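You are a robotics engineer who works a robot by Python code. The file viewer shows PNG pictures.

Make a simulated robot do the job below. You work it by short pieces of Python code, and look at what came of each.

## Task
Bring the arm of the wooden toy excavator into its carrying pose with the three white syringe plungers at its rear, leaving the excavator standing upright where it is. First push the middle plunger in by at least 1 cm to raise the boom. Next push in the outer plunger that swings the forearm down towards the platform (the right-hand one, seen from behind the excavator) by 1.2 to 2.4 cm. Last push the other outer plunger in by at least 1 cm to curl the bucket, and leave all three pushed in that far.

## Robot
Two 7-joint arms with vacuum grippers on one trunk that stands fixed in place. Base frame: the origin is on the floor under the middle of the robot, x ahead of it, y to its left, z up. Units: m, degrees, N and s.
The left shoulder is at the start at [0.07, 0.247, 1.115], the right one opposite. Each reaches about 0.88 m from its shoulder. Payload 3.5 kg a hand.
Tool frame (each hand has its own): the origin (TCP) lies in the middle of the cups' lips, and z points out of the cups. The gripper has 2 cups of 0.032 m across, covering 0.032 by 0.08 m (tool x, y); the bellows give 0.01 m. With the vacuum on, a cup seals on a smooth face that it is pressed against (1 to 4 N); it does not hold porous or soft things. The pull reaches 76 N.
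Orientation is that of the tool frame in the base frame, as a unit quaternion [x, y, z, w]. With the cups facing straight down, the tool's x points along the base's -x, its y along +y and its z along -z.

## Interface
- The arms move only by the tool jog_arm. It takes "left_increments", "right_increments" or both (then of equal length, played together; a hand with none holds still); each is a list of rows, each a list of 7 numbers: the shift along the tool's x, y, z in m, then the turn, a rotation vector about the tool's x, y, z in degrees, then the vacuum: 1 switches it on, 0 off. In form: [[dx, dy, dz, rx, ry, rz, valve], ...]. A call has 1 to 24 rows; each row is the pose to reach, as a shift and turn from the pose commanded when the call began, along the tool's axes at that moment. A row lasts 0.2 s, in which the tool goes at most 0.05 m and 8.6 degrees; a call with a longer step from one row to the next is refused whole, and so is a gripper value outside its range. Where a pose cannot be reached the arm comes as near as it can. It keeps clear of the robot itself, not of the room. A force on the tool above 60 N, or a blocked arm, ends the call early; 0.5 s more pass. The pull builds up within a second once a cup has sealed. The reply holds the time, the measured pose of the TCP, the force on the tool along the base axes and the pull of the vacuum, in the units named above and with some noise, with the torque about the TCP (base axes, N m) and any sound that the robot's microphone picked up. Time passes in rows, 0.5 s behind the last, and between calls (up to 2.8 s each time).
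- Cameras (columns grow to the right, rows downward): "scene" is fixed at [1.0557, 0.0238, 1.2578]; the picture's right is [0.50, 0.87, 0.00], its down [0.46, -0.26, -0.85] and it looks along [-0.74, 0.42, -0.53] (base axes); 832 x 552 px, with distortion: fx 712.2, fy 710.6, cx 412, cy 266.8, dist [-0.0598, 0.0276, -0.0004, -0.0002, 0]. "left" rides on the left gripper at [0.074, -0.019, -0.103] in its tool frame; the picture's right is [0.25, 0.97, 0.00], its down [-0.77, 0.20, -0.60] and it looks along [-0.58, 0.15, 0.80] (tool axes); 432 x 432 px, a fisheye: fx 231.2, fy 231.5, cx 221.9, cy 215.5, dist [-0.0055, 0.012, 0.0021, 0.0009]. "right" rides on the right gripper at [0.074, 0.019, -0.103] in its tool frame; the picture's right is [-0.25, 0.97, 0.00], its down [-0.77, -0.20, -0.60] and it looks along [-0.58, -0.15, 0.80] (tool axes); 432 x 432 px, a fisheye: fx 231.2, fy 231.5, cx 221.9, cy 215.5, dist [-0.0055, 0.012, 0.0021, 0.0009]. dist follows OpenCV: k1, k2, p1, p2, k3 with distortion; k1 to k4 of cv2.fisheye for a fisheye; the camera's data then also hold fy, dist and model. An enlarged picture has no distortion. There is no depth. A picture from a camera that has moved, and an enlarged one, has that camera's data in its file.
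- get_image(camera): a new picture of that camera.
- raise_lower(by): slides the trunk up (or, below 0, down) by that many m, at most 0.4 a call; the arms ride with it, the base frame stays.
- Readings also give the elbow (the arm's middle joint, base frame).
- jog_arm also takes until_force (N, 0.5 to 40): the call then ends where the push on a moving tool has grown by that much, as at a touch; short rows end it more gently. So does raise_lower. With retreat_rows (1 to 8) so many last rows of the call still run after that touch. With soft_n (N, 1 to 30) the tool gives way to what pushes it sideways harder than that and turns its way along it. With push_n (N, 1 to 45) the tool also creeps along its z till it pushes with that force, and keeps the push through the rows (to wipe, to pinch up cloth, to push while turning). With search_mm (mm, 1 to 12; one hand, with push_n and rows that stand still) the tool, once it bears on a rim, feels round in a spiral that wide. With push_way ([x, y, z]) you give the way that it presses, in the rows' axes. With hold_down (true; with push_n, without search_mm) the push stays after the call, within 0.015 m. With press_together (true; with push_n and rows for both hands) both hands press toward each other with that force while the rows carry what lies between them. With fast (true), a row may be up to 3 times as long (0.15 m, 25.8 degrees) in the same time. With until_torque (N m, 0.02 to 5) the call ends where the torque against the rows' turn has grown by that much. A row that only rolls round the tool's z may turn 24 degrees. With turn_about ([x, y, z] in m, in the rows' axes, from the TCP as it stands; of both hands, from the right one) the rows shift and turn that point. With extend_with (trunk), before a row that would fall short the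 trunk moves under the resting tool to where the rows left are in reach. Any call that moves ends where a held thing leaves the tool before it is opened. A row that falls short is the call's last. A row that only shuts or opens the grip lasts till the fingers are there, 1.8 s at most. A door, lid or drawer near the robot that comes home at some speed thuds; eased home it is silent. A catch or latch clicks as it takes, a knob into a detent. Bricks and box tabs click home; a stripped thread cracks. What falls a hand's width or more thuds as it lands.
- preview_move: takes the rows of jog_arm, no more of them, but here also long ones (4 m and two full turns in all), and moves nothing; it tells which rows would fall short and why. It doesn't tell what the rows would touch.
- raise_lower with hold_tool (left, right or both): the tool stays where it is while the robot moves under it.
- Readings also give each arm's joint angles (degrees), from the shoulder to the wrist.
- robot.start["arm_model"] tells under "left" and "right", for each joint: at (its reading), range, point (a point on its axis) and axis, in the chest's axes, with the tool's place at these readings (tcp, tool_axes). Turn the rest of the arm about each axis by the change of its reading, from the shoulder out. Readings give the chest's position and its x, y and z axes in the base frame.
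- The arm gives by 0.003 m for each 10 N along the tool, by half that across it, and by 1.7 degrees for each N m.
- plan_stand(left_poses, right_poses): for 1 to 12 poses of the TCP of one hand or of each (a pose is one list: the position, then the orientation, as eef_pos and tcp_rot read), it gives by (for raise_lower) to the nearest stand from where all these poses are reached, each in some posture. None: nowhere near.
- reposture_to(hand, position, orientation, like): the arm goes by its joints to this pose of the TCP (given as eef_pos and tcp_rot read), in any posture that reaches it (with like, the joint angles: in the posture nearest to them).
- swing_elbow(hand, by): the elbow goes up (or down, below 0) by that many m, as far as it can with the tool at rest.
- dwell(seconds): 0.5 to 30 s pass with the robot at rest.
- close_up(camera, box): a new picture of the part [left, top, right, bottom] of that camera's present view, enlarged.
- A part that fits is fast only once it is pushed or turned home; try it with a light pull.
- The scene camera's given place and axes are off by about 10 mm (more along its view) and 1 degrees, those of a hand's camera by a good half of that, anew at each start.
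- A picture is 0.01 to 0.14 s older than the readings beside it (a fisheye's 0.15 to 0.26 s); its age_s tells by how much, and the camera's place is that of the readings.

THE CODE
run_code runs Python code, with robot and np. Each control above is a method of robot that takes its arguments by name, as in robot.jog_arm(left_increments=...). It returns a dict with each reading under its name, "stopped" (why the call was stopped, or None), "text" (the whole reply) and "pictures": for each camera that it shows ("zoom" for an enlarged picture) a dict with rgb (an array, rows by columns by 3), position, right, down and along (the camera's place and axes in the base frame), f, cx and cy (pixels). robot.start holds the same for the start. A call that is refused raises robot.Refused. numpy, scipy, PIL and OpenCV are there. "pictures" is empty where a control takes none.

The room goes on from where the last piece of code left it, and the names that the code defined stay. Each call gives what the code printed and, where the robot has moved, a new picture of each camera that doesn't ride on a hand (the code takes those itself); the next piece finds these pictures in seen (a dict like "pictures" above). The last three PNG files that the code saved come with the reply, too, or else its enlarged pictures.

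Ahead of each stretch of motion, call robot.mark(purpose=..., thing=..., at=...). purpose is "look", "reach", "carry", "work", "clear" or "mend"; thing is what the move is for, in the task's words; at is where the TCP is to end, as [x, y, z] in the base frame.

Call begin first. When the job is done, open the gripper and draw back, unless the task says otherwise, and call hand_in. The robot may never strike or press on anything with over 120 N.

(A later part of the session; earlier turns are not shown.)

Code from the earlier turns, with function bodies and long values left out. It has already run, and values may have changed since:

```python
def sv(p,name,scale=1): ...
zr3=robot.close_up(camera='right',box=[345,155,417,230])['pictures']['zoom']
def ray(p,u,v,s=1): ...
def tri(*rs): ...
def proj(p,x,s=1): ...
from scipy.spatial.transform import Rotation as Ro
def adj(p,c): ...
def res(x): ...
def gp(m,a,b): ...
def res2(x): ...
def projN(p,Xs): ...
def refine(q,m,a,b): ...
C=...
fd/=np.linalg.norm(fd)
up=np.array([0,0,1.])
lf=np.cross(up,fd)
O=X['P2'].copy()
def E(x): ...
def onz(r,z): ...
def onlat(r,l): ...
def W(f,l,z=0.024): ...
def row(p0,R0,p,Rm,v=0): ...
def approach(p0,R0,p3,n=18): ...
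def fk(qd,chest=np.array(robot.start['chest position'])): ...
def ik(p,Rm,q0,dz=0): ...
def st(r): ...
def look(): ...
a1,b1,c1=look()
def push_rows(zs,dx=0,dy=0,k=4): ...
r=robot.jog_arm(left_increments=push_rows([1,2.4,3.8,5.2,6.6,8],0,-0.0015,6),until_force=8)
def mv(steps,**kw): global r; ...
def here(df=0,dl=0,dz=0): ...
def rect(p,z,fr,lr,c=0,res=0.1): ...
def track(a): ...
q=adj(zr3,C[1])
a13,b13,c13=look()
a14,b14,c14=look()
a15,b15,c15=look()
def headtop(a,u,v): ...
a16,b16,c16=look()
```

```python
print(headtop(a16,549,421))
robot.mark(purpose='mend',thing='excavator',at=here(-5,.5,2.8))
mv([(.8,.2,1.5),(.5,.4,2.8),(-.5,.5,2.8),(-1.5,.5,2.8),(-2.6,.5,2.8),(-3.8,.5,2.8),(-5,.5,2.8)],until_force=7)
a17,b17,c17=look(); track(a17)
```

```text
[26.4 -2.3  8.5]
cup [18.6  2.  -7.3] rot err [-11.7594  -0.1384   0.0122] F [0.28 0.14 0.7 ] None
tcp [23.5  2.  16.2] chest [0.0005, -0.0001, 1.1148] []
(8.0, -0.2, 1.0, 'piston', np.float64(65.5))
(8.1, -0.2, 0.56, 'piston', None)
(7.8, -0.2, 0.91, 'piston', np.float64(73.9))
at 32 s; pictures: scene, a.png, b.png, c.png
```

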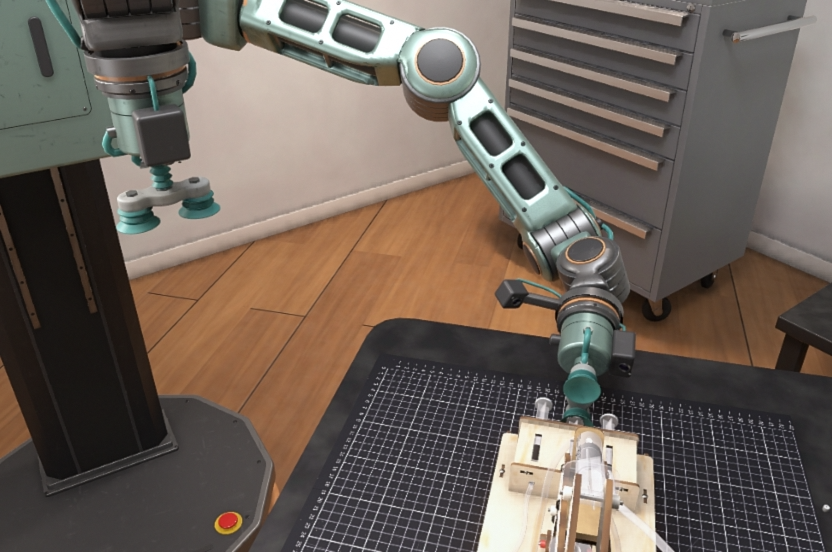

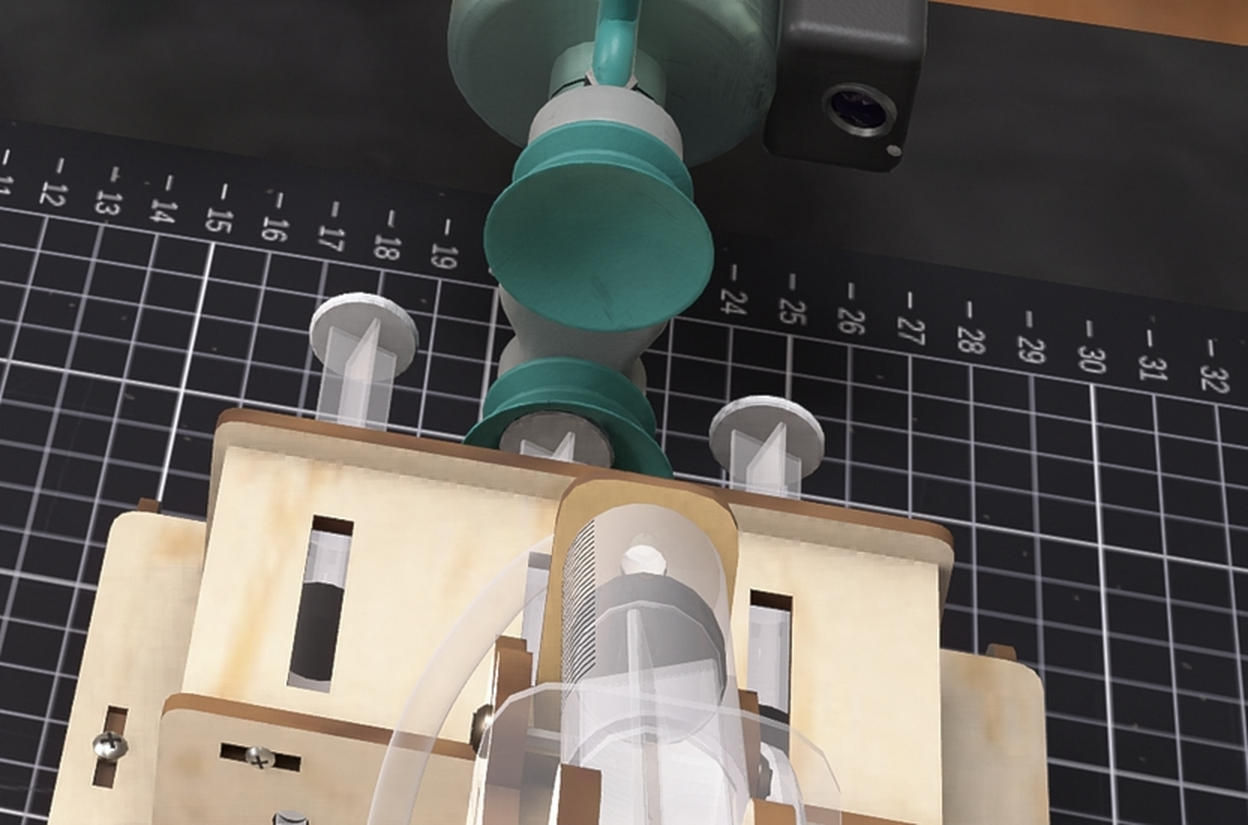

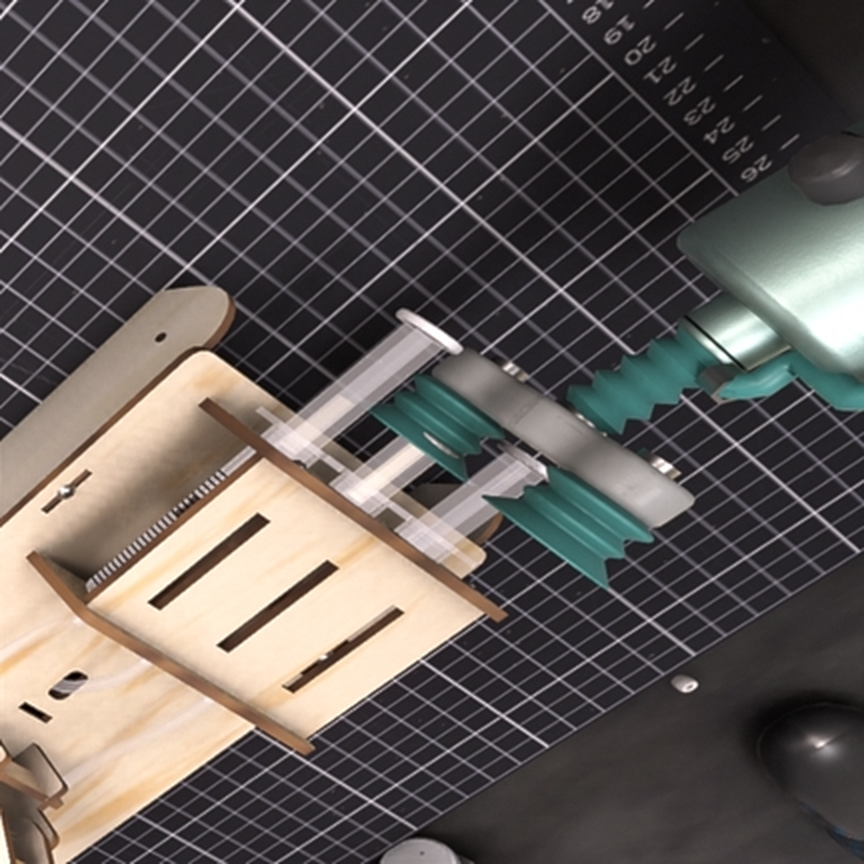

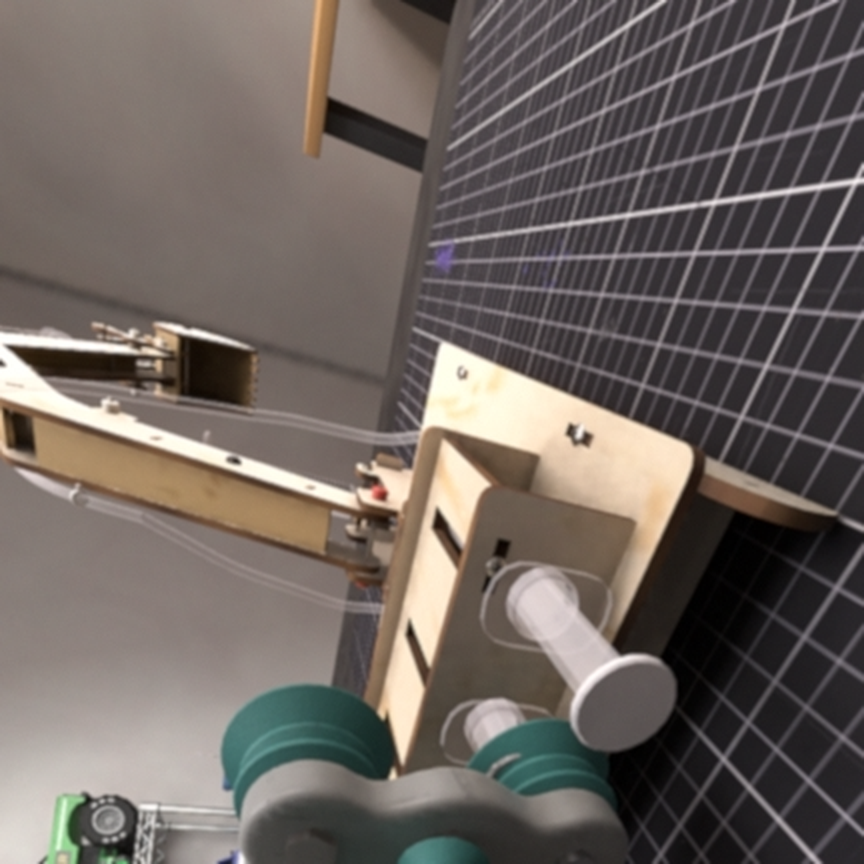

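```python
robot.mark(purpose='reach',thing='right-hand outer plunger',at=here(-23,-32.6,8.2))
mv([(0,0,3),(-1,0,6.5),(-6,-.5,8.2),(-15,-1,8.2),(-23,-3,8.2),(-28,-10,8.2),(-29,-20,8.2),(-27.5,-28.5,8.2),(-25,-32,8.2),(-23,-32.6,8.2)])
a18,b18,c18=look(); track(a18)
```

```text
cup [ -6.3 -31.1  -0.7] rot err [-11.7594  -0.1384   0.0122] F [0.63 0.64 0.  ] None
tcp [ -1.4 -31.1  22.8] chest [0.0004, 0.0, 1.1148] []
(8.0, -0.2, 1.0, 'piston', np.float64(65.5))
(8.1, -0.1, 0.57, 'piston', None)
(7.8, -0.2, 0.91, 'piston', np.float64(73.9))
at 34 s; pictures: scene, a.png, b.png, c.png
```

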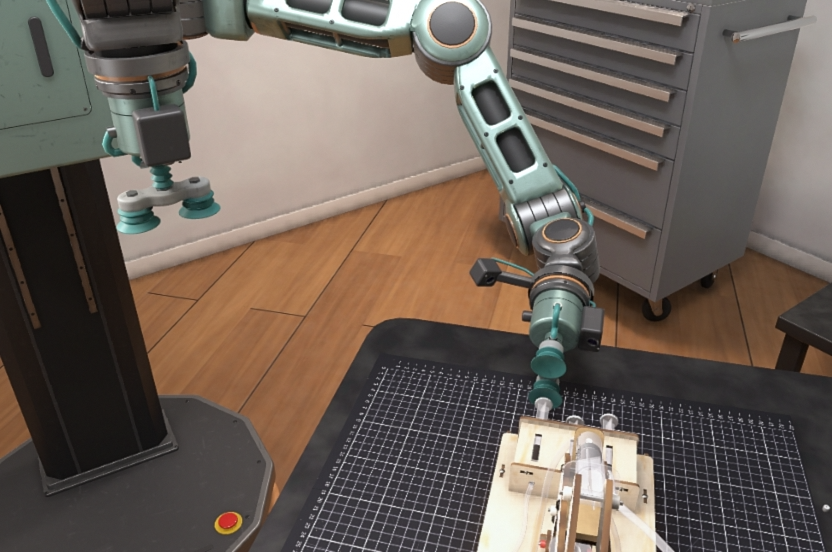

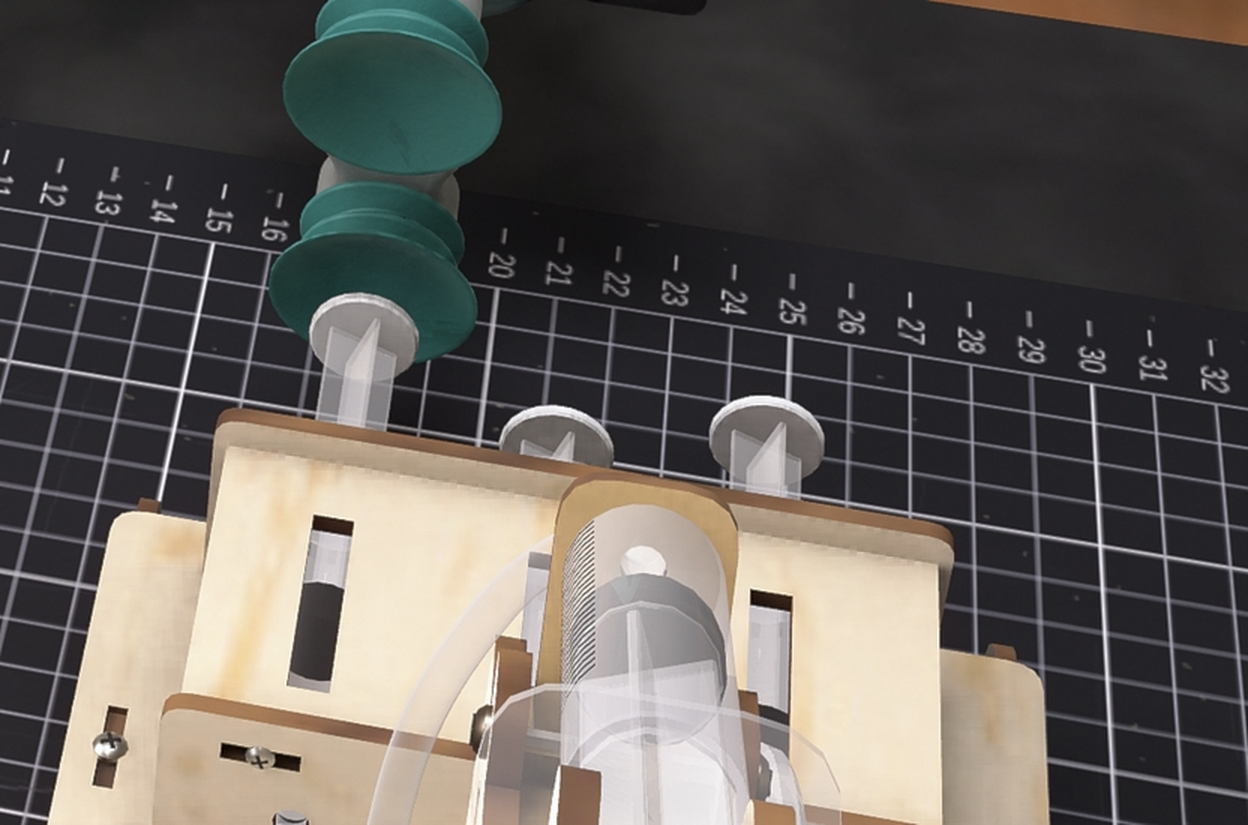

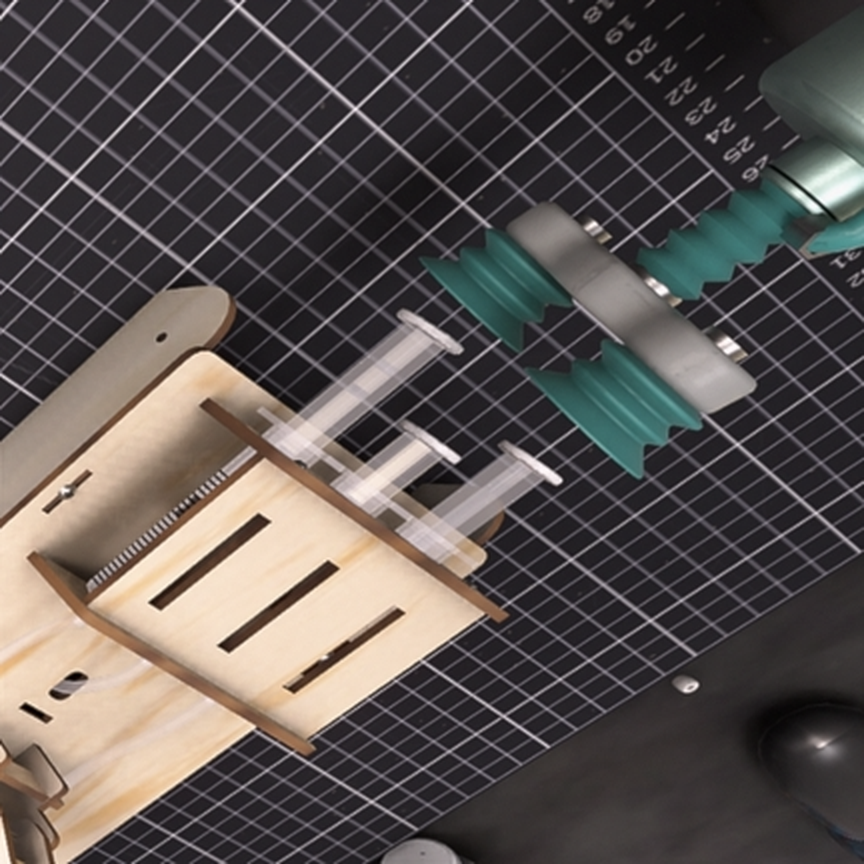

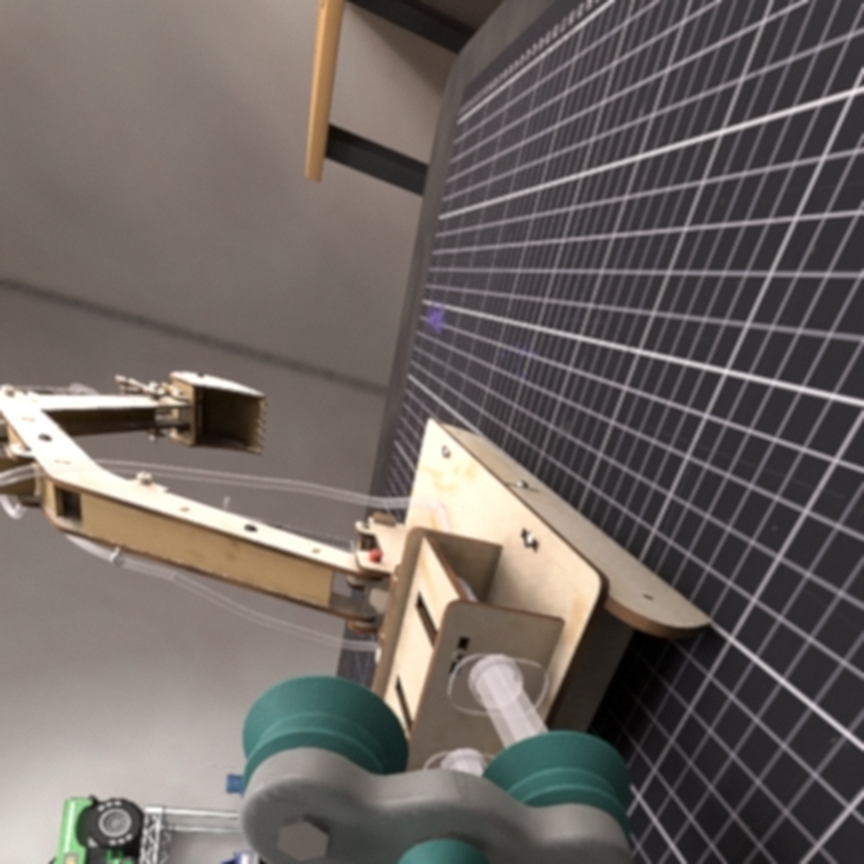

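```python
qa=adj(a18,C[0]); qb=adj(b18,C[1])
for n,ua,ub in(('lowcup',(373,298),(471,305)),('upcup',(392,104),(583,423)),('P1',(363,336),(430,331)),('P2',(556,450),(431,442)),('P3',(767,439),(531,463)),('screw',(110,746),(67,491))):
    x,e=tri(ray(qa,*ua,1.5),ray(qb,*ub,2)); x2,e2=tri(ray(qa,*ua,1.5),ray(adj(b1,C[1]),*ub,2)); print(n,E(x),e,E(x2),e2)
print(headtop(a18,560,405))
```

```text
lowcup [ -4.4 -31.    0.9] [np.float64(0.4), np.float64(0.4)] [ -4.4 -31.    1. ] [np.float64(0.4), np.float64(0.4)]
upcup [  5.5 -31.   47.8] [np.float64(0.4), np.float64(0.4)] [  5.5 -31.   47.8] [np.float64(0.5), np.float64(0.5)]
P1 [  4.6 -31.8   0.2] [np.float64(0.0), np.float64(0.0)] [  4.6 -31.8   0.2] [np.float64(0.1), np.float64(0.1)]
P2 [23.4 -0.5  0.6] [np.float64(0.2), np.float64(0.2)] [23.3 -0.5  0.6] [np.float64(0.3), np.float64(0.3)]
P3 [13.1 30.3  0.5] [np.float64(0.0), np.float64(0.0)] [13.  30.3  0.5] [np.float64(0.1), np.float64(0.1)]
screw [ 85.6 -58.6 -14.5] [np.float64(0.1), np.float64(0.1)] [ 85.6 -58.5 -14.4] [np.float64(0.0), np.float64(0.0)]
[22.4 -1.   8.5]
at 34 s; pictures: none, as the robot has not moved
```

```python
robot.mark(purpose='work',thing='right-hand outer plunger',at=here(21,-.6,-16.7))
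mv([(3,-.3,-.3),(7.5,-.6,-.6),(12,-.6,-.8),(14.3,-.6,-2.5),(14.3,-.6,-6),(13.9,-.6,-9),(13.7,-.6,-11.5),(14.4,-.6,-13.2),(15.2,-.6,-14.5),(16.7,-.6,-15.5),(18.2,-.6,-16.1),(19.7,-.6,-16.5),(21,-.6,-16.7)],until_force=16)
a19,b19,c19=look(); track(a19)
```

```text
cup [ 13.6 -30.8 -13.5] rot err [-11.8352  -0.3195   0.0431] F [-3.39 -1.    7.5 ] None
tcp [ 18.6 -30.8  10. ] chest [-0.0018, -0.0003, 1.1154] []
(8.1, -0.2, 1.0, 'piston', np.float64(65.5))
(8.1, -0.1, 0.57, 'piston', None)
(7.8, -0.2, 0.91, 'piston', np.float64(74.0))
at 37 s; pictures: scene, a.png, b.png, c.png
```

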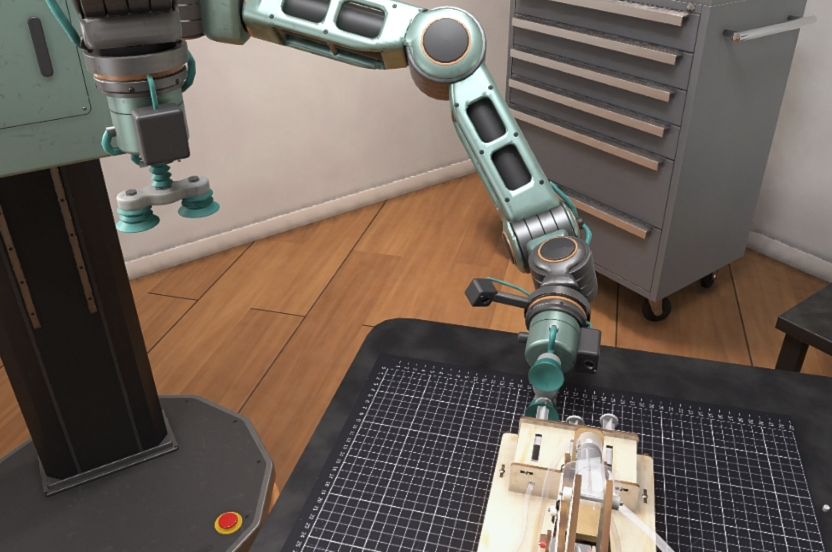

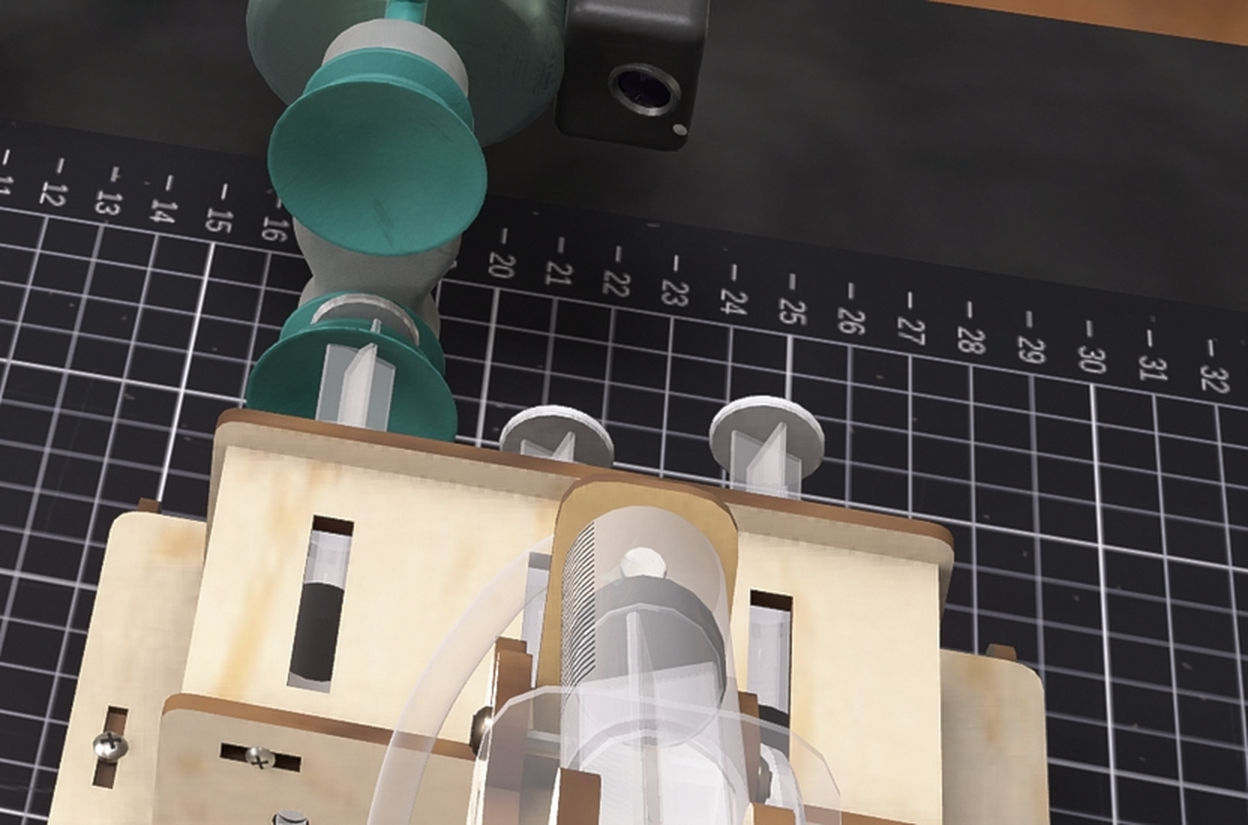

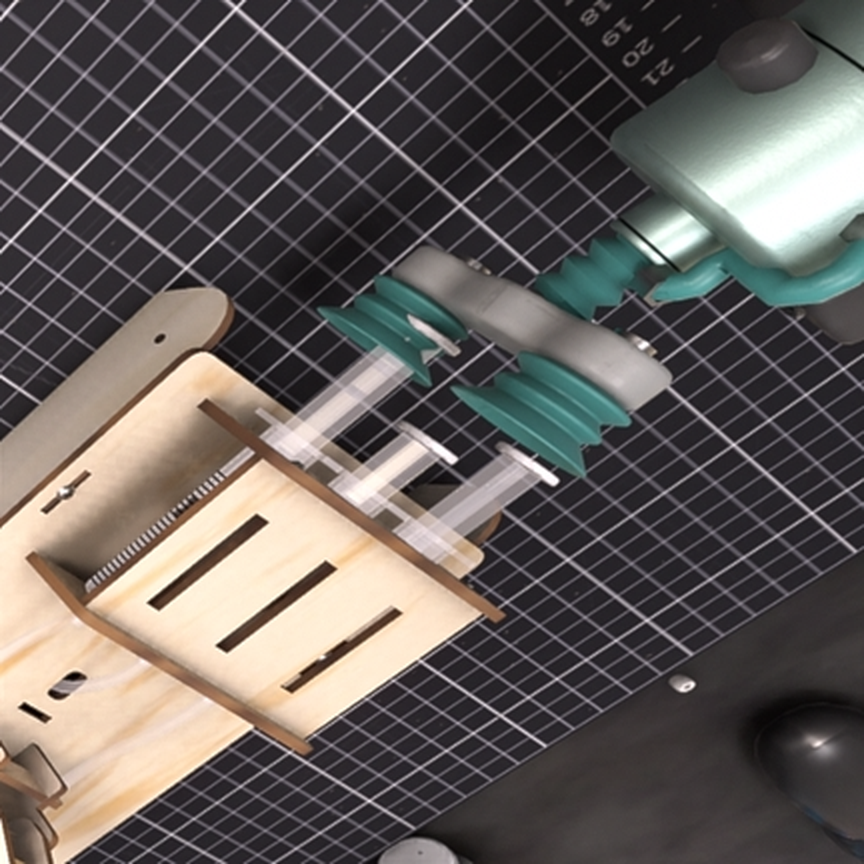

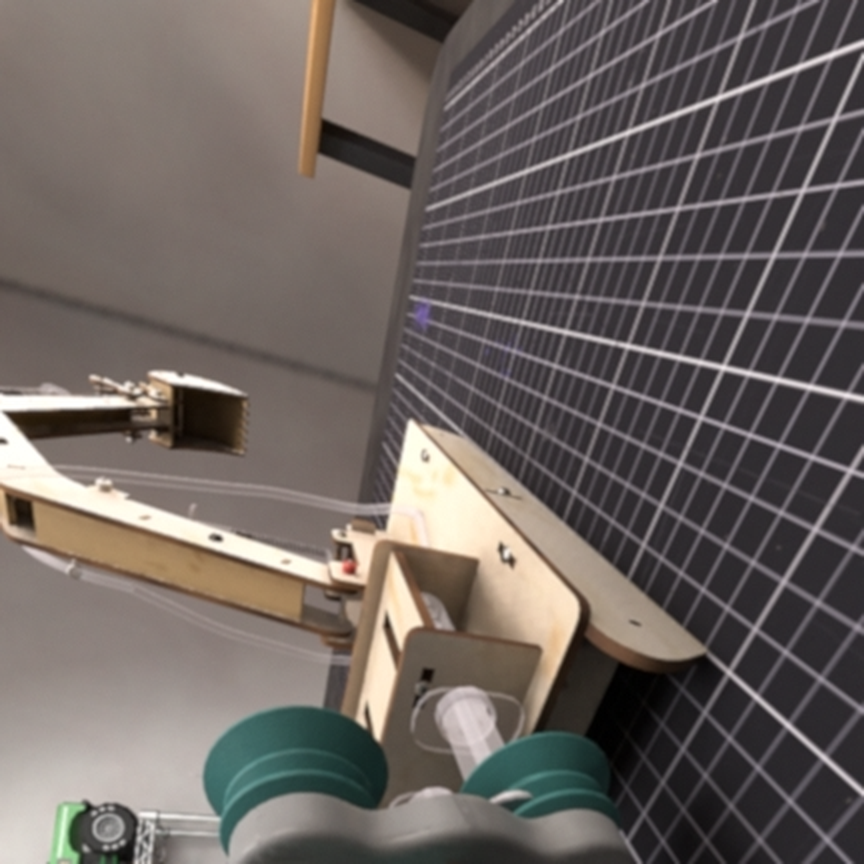

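```python
robot.mark(purpose='work',thing='right-hand outer plunger',at=here(7,0,-3.5))
mv([(1,0,-.8),(2,-.1,-1.6),(3,-.2,-2.3),(4,-.3,-2.9),(4.8,-.3,-3.3),(5.6,-.3,-3.5),(6.3,-.3,-3.5),(7,-.3,-3.5)],until_force=14)
a20,b20,c20=look(); track(a20)
```

```text
cup [ 19.9 -30.6 -14.3] rot err [-11.8954  -0.2445   0.3302] F [-5.66  0.4  11.8 ] None
tcp [ 24.9 -30.7   9.2] chest [-0.0017, 0.0005, 1.1158] []
(8.2, -0.2, 1.0, 'piston', np.float64(68.8))
(26.5, -5.0, 0.55, 'piston', np.float64(86.5))
(8.0, -0.2, 0.91, 'piston', np.float64(73.8))
at 39 s; pictures: scene, a.png, b.png, c.png
```

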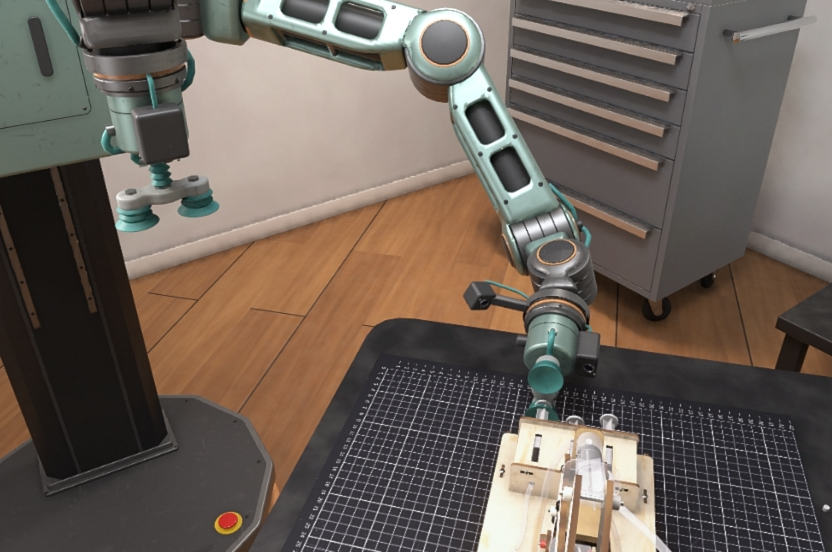

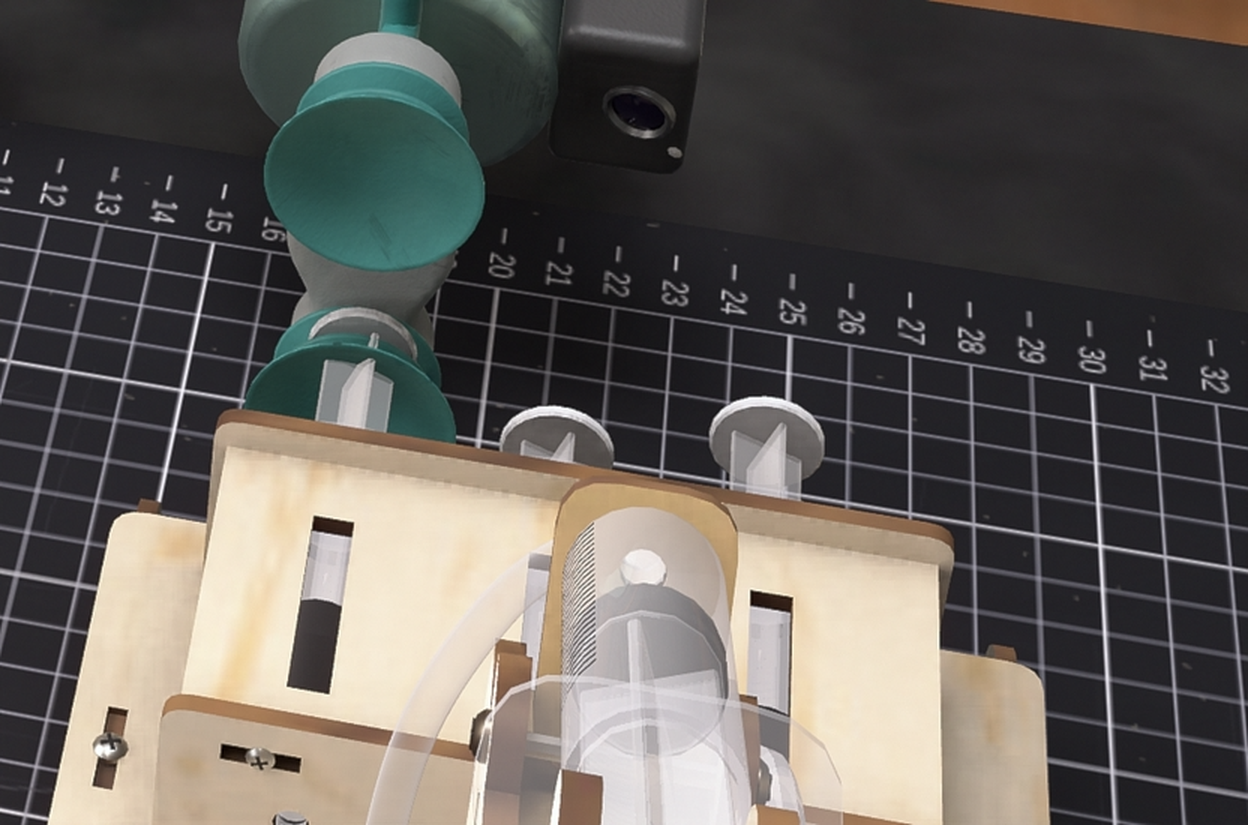

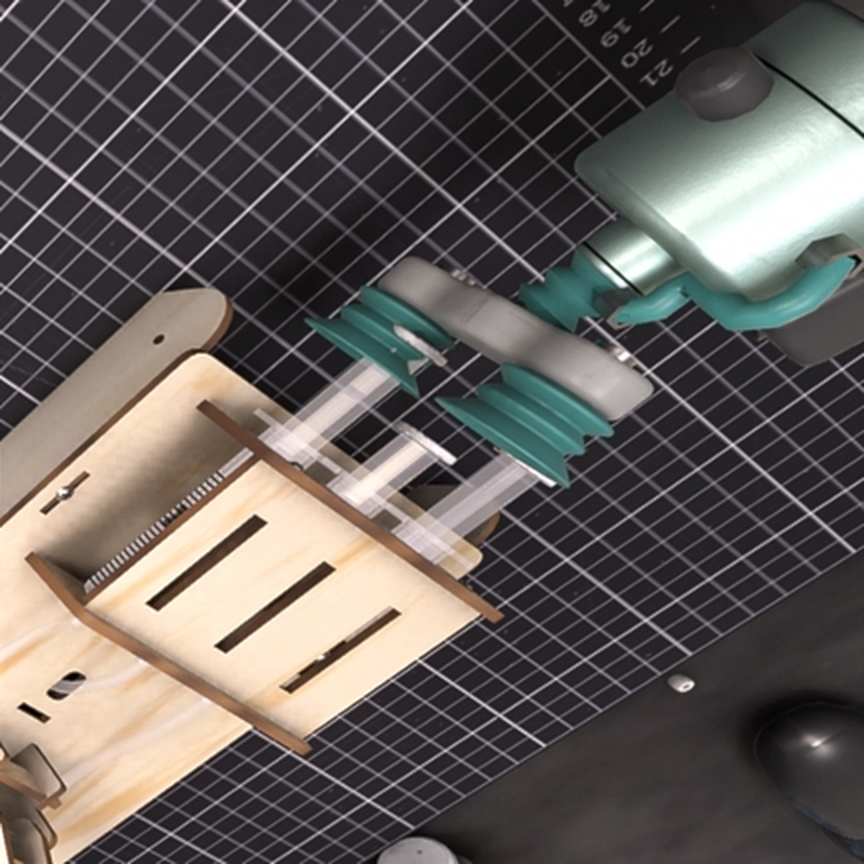

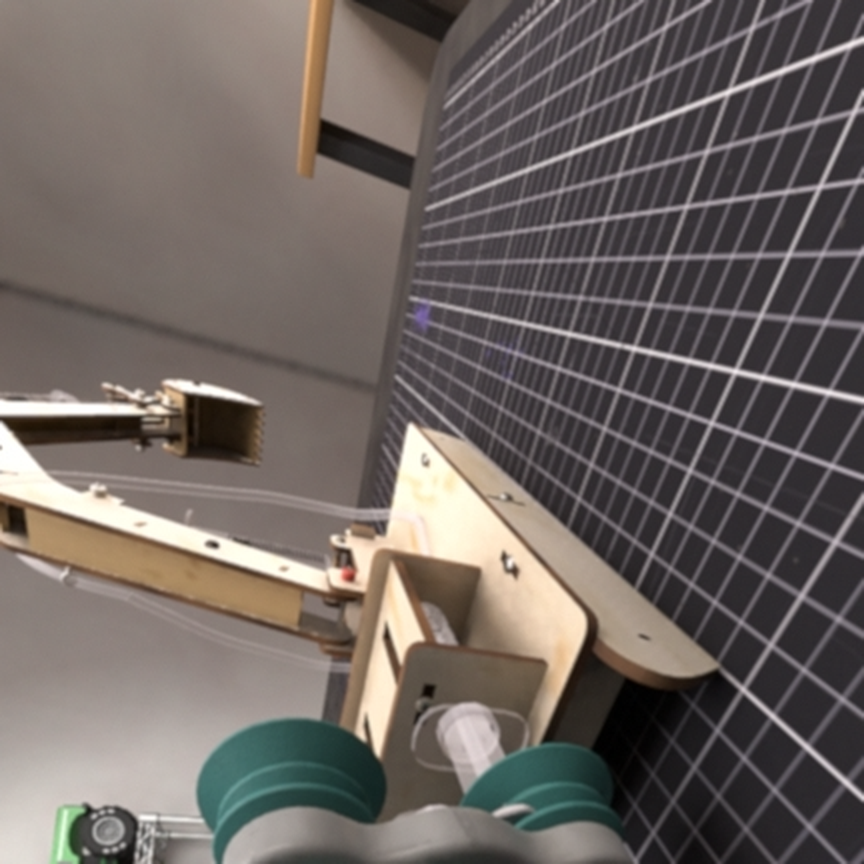

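```python
robot.mark(purpose='work',thing='right-hand outer plunger',at=here(14,0,-1.5))
mv([(14*(i+1)/16,0,-min(1.5,.5*(i+1))) for i in range(16)],until_force=10)
a21,b21,c21=look(); track(a21)
```

```text
cup [ 32.5 -30.4 -14.4] rot err [-11.8132  -0.2134   0.2991] F [-7.28 -0.1  18.5 ] None
tcp [ 37.4 -30.6   9.1] chest [-0.0023, -0.0008, 1.1147] []
(8.6, -0.2, 1.0, 'piston', np.float64(81.9))
(27.4, -4.9, 0.6, 'piston', np.float64(85.7))
(8.3, -0.2, 0.92, 'piston', np.float64(73.9))
at 43 s; pictures: scene, a.png, b.png, c.png
```

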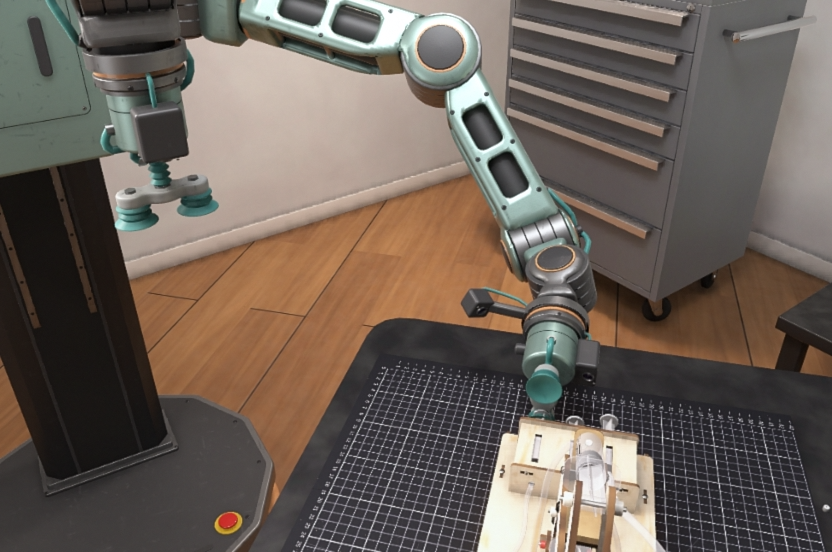

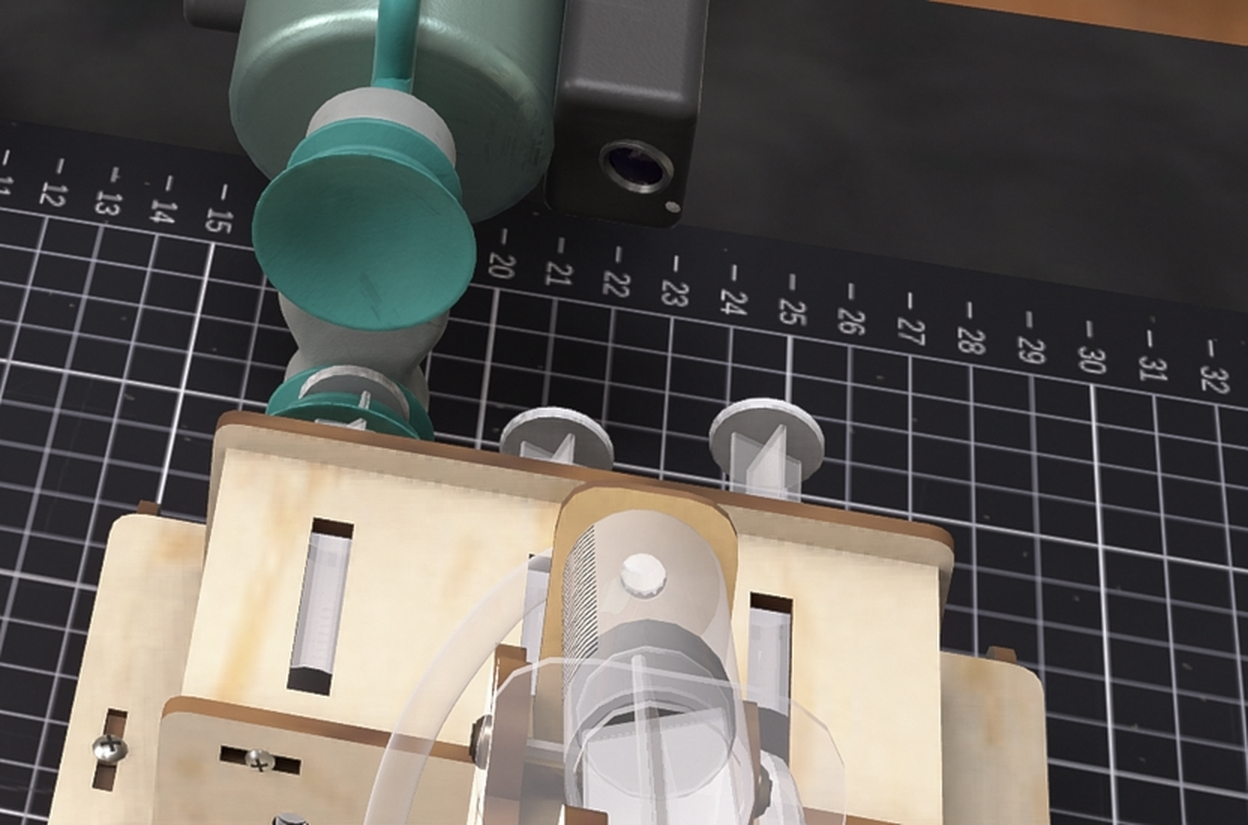

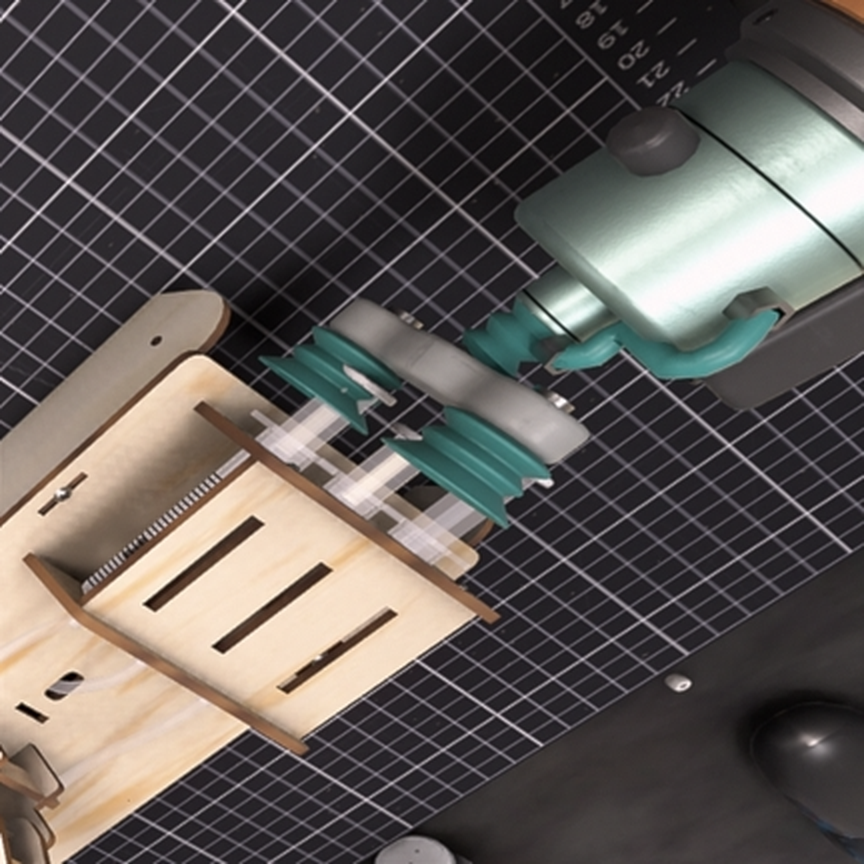

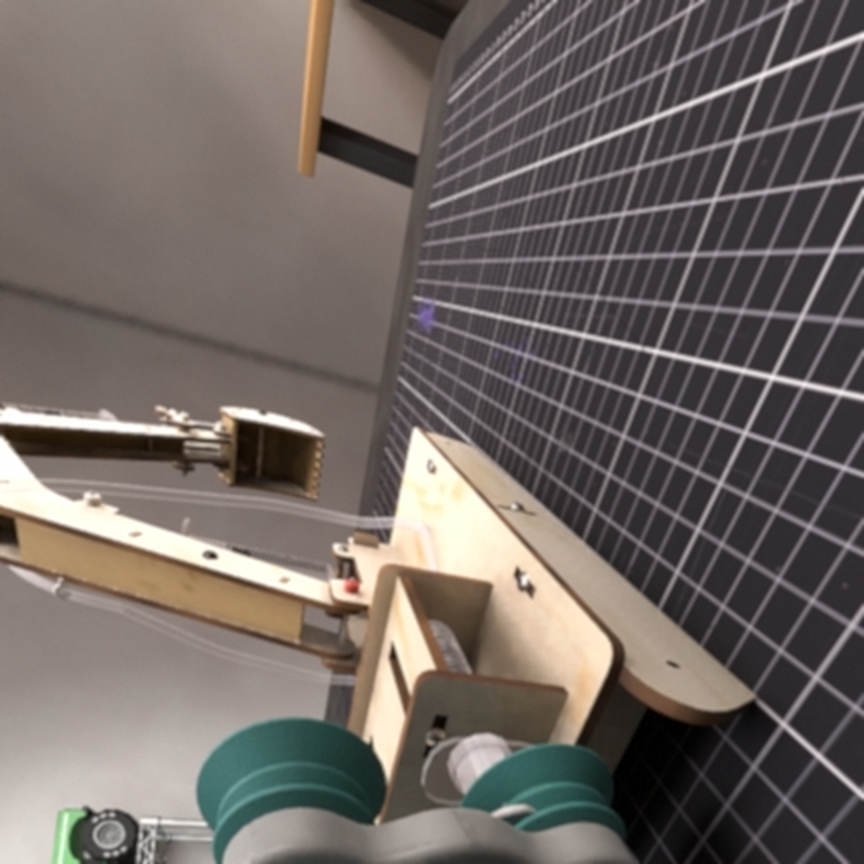

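```python
s1=[(-1.5,0,1.3),(-4.5,0,4),(-8,0,7),(-11,0,10.2),(-11.6,0,14),(-11.6,0,18),(-12.5,0,20.9),(-17,0,20.9),(-24,0,20.9)]
s2=[(-6,2,0),(-11,10,0),(-14.5,24,0),(-16,40,0),(-15,53,0),(-12,60.5,0),(-9.1,62.4,0)]
Rm=Ro.from_quat(r['left_tcp_rot']).as_matrix()
allsteps=s1+[(a-24,b,c+20.9) for a,b,c in s2]
print(robot.preview_move(left_increments=[[float(a) for a in Rm.T@(fd*s[0]+lf*s[1]+up*s[2])/1000]+[0,0,0,0] for s in allsteps+[(-19,62.4,9),(-5,62.4,0),(8,62.4,0)]])['text'])
robot.mark(purpose='reach',thing='left-hand outer plunger',at=here(-30,62.4,15))
mv(allsteps)
a22,b22,c22=look(); track(a22)
```

```text
every row is in reach
cup [ 5.2 30.5 -1.8] rot err [-11.9057   0.2236   0.074 ] F [ 0.07 -0.49  0.1 ] None
tcp [10.2 30.4 21.7] chest [-0.0002, 0.0002, 1.1149] []
(8.6, -0.2, 1.0, 'piston', np.float64(82.0))
(27.7, -4.8, 0.58, 'piston', np.float64(85.4))
(8.3, -0.2, 0.91, 'piston', np.float64(73.9))
at 46 s; pictures: scene, a.png, b.png, c.png
```

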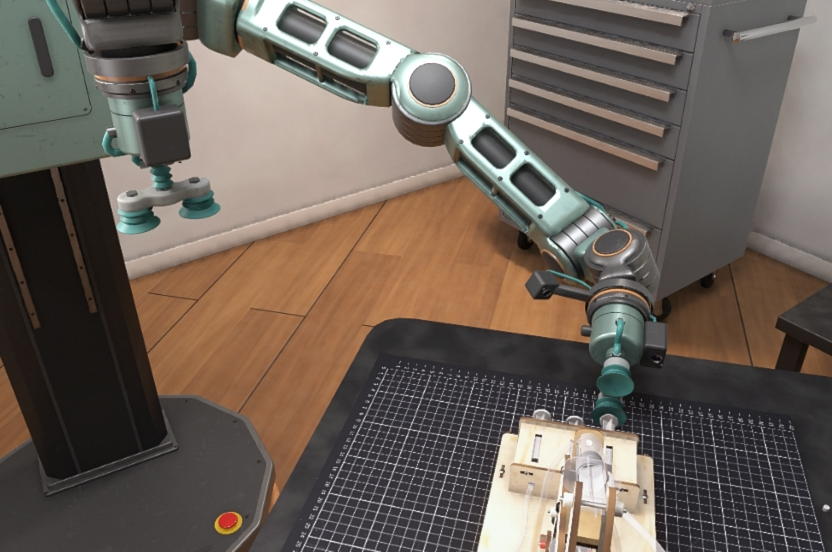

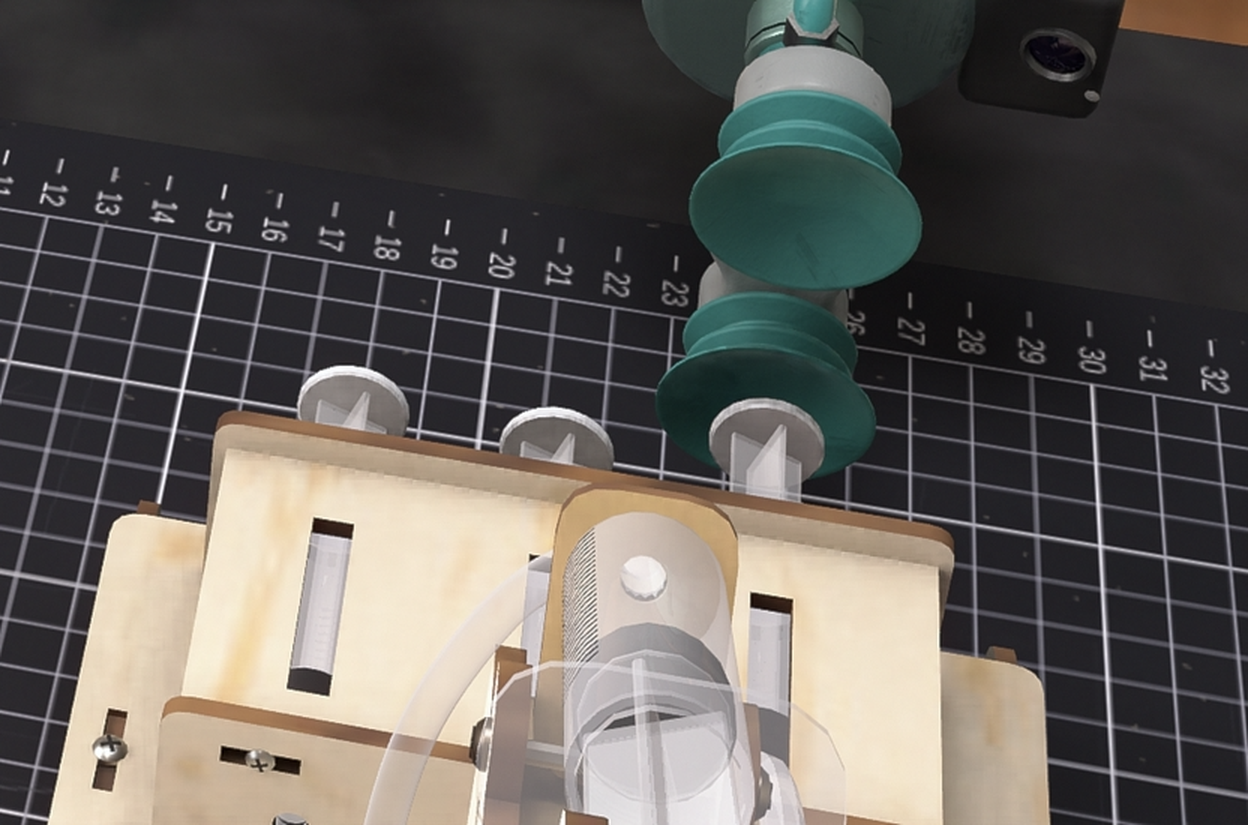

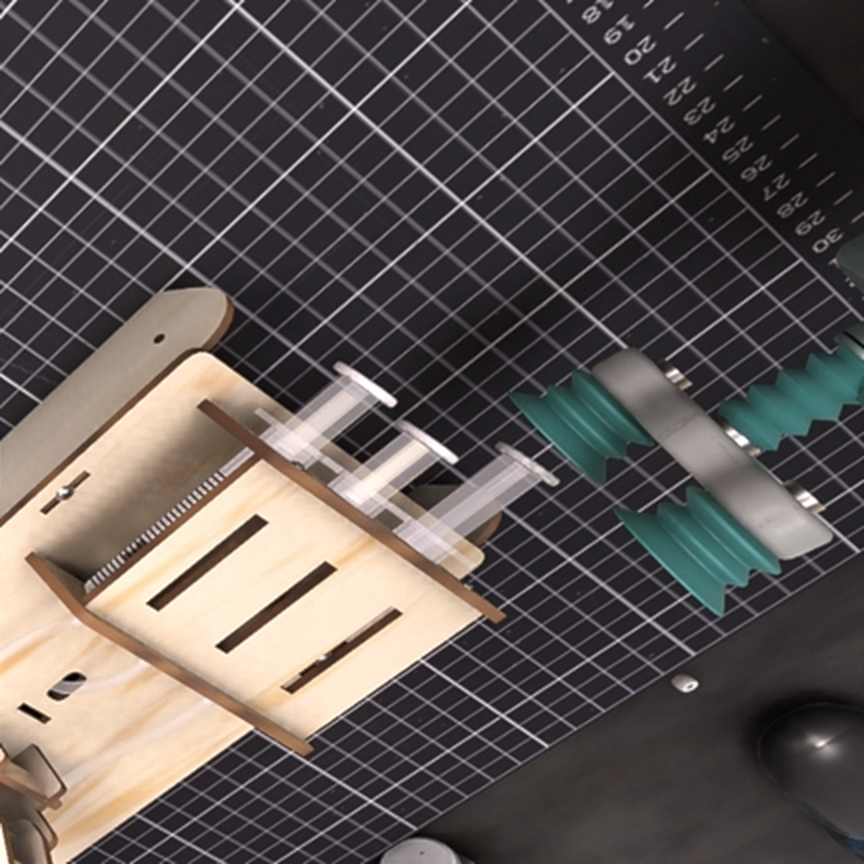

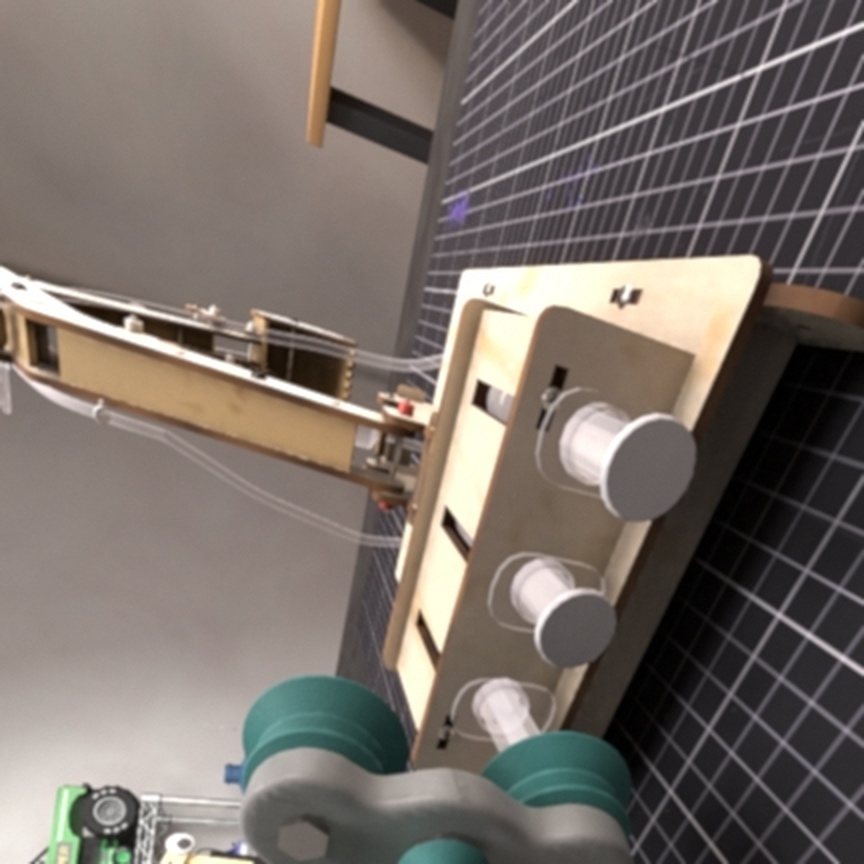

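```python
qa=adj(a22,C[0]); qb=adj(b1,C[1])
for n,ua,ub in(('lowcup',(766,413),(556,440)),('upcup',(805,216),(668,562)),('P1',(353,410),(365,385)),('P2',(556,452),(428,442)),('P3',(767,442),(528,464)),('screw',(110,748),(65,492))):
    x,e=tri(ray(qa,*ua,1.5),ray(qb,*ub,2)); print(n,E(x),e)
print(r['left_joint angles'])
```

```text
lowcup [ 5.5 30.2 -0.7] [np.float64(0.2), np.float64(0.2)]
upcup [15.3 30.  46.3] [np.float64(0.2), np.float64(0.2)]
P1 [ 22.1 -31.5   0.2] [np.float64(0.0), np.float64(0.0)]
P2 [23.6 -0.6  0.3] [np.float64(0.1), np.float64(0.1)]
P3 [13.5 30.3  0.2] [np.float64(0.0), np.float64(0.0)]
screw [ 86.  -58.5 -14.5] [np.float64(0.1), np.float64(0.1)]
[66.9, 44.3, 60.8, 32.2, -50.2, -43.6, 24.3]
at 46 s; pictures: none, as the robot has not moved
```

```python
robot.mark(purpose='work',thing='left-hand outer plunger',at=here(27,0,-13))
mv([(3,0,.4),(7,0,.7),(11,0,.7),(13.3,0,-1),(13.3,0,-4.5),(12.9,0,-7.5),(12.7,0,-10),(13.4,0,-11.7),(14.2,0,-13),(15.7,0,-14),(17.2,0,-14.7),(18.7,0,-15.3),(20,0,-15.9),(21.2,0,-16.6),(22.4,0,-17.3),(23.5,0,-18),(24.5,0,-18.5),(25.4,0,-18.7),(26.3,0,-18.7),(27.2,0,-18.7),(28,0,-18.7)],until_force=24)
a23,b23,c23=look(); track(a23)
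```

```text
cup [ 27.1  32.  -14.5] rot err [-11.9084  -0.1384   0.074 ] F [-7.41 -4.06 13.2 ] None
tcp [32.1 31.9  9. ] chest [-0.0017, -0.0002, 1.1148] []
(8.8, -0.1, 1.0, 'piston', np.float64(82.0))
(28.3, -4.8, 0.57, 'piston', np.float64(84.8))
(8.5, -0.1, 0.91, 'piston', np.float64(76.5))
at 51 s; pictures: scene, a.png, b.png, c.png
```

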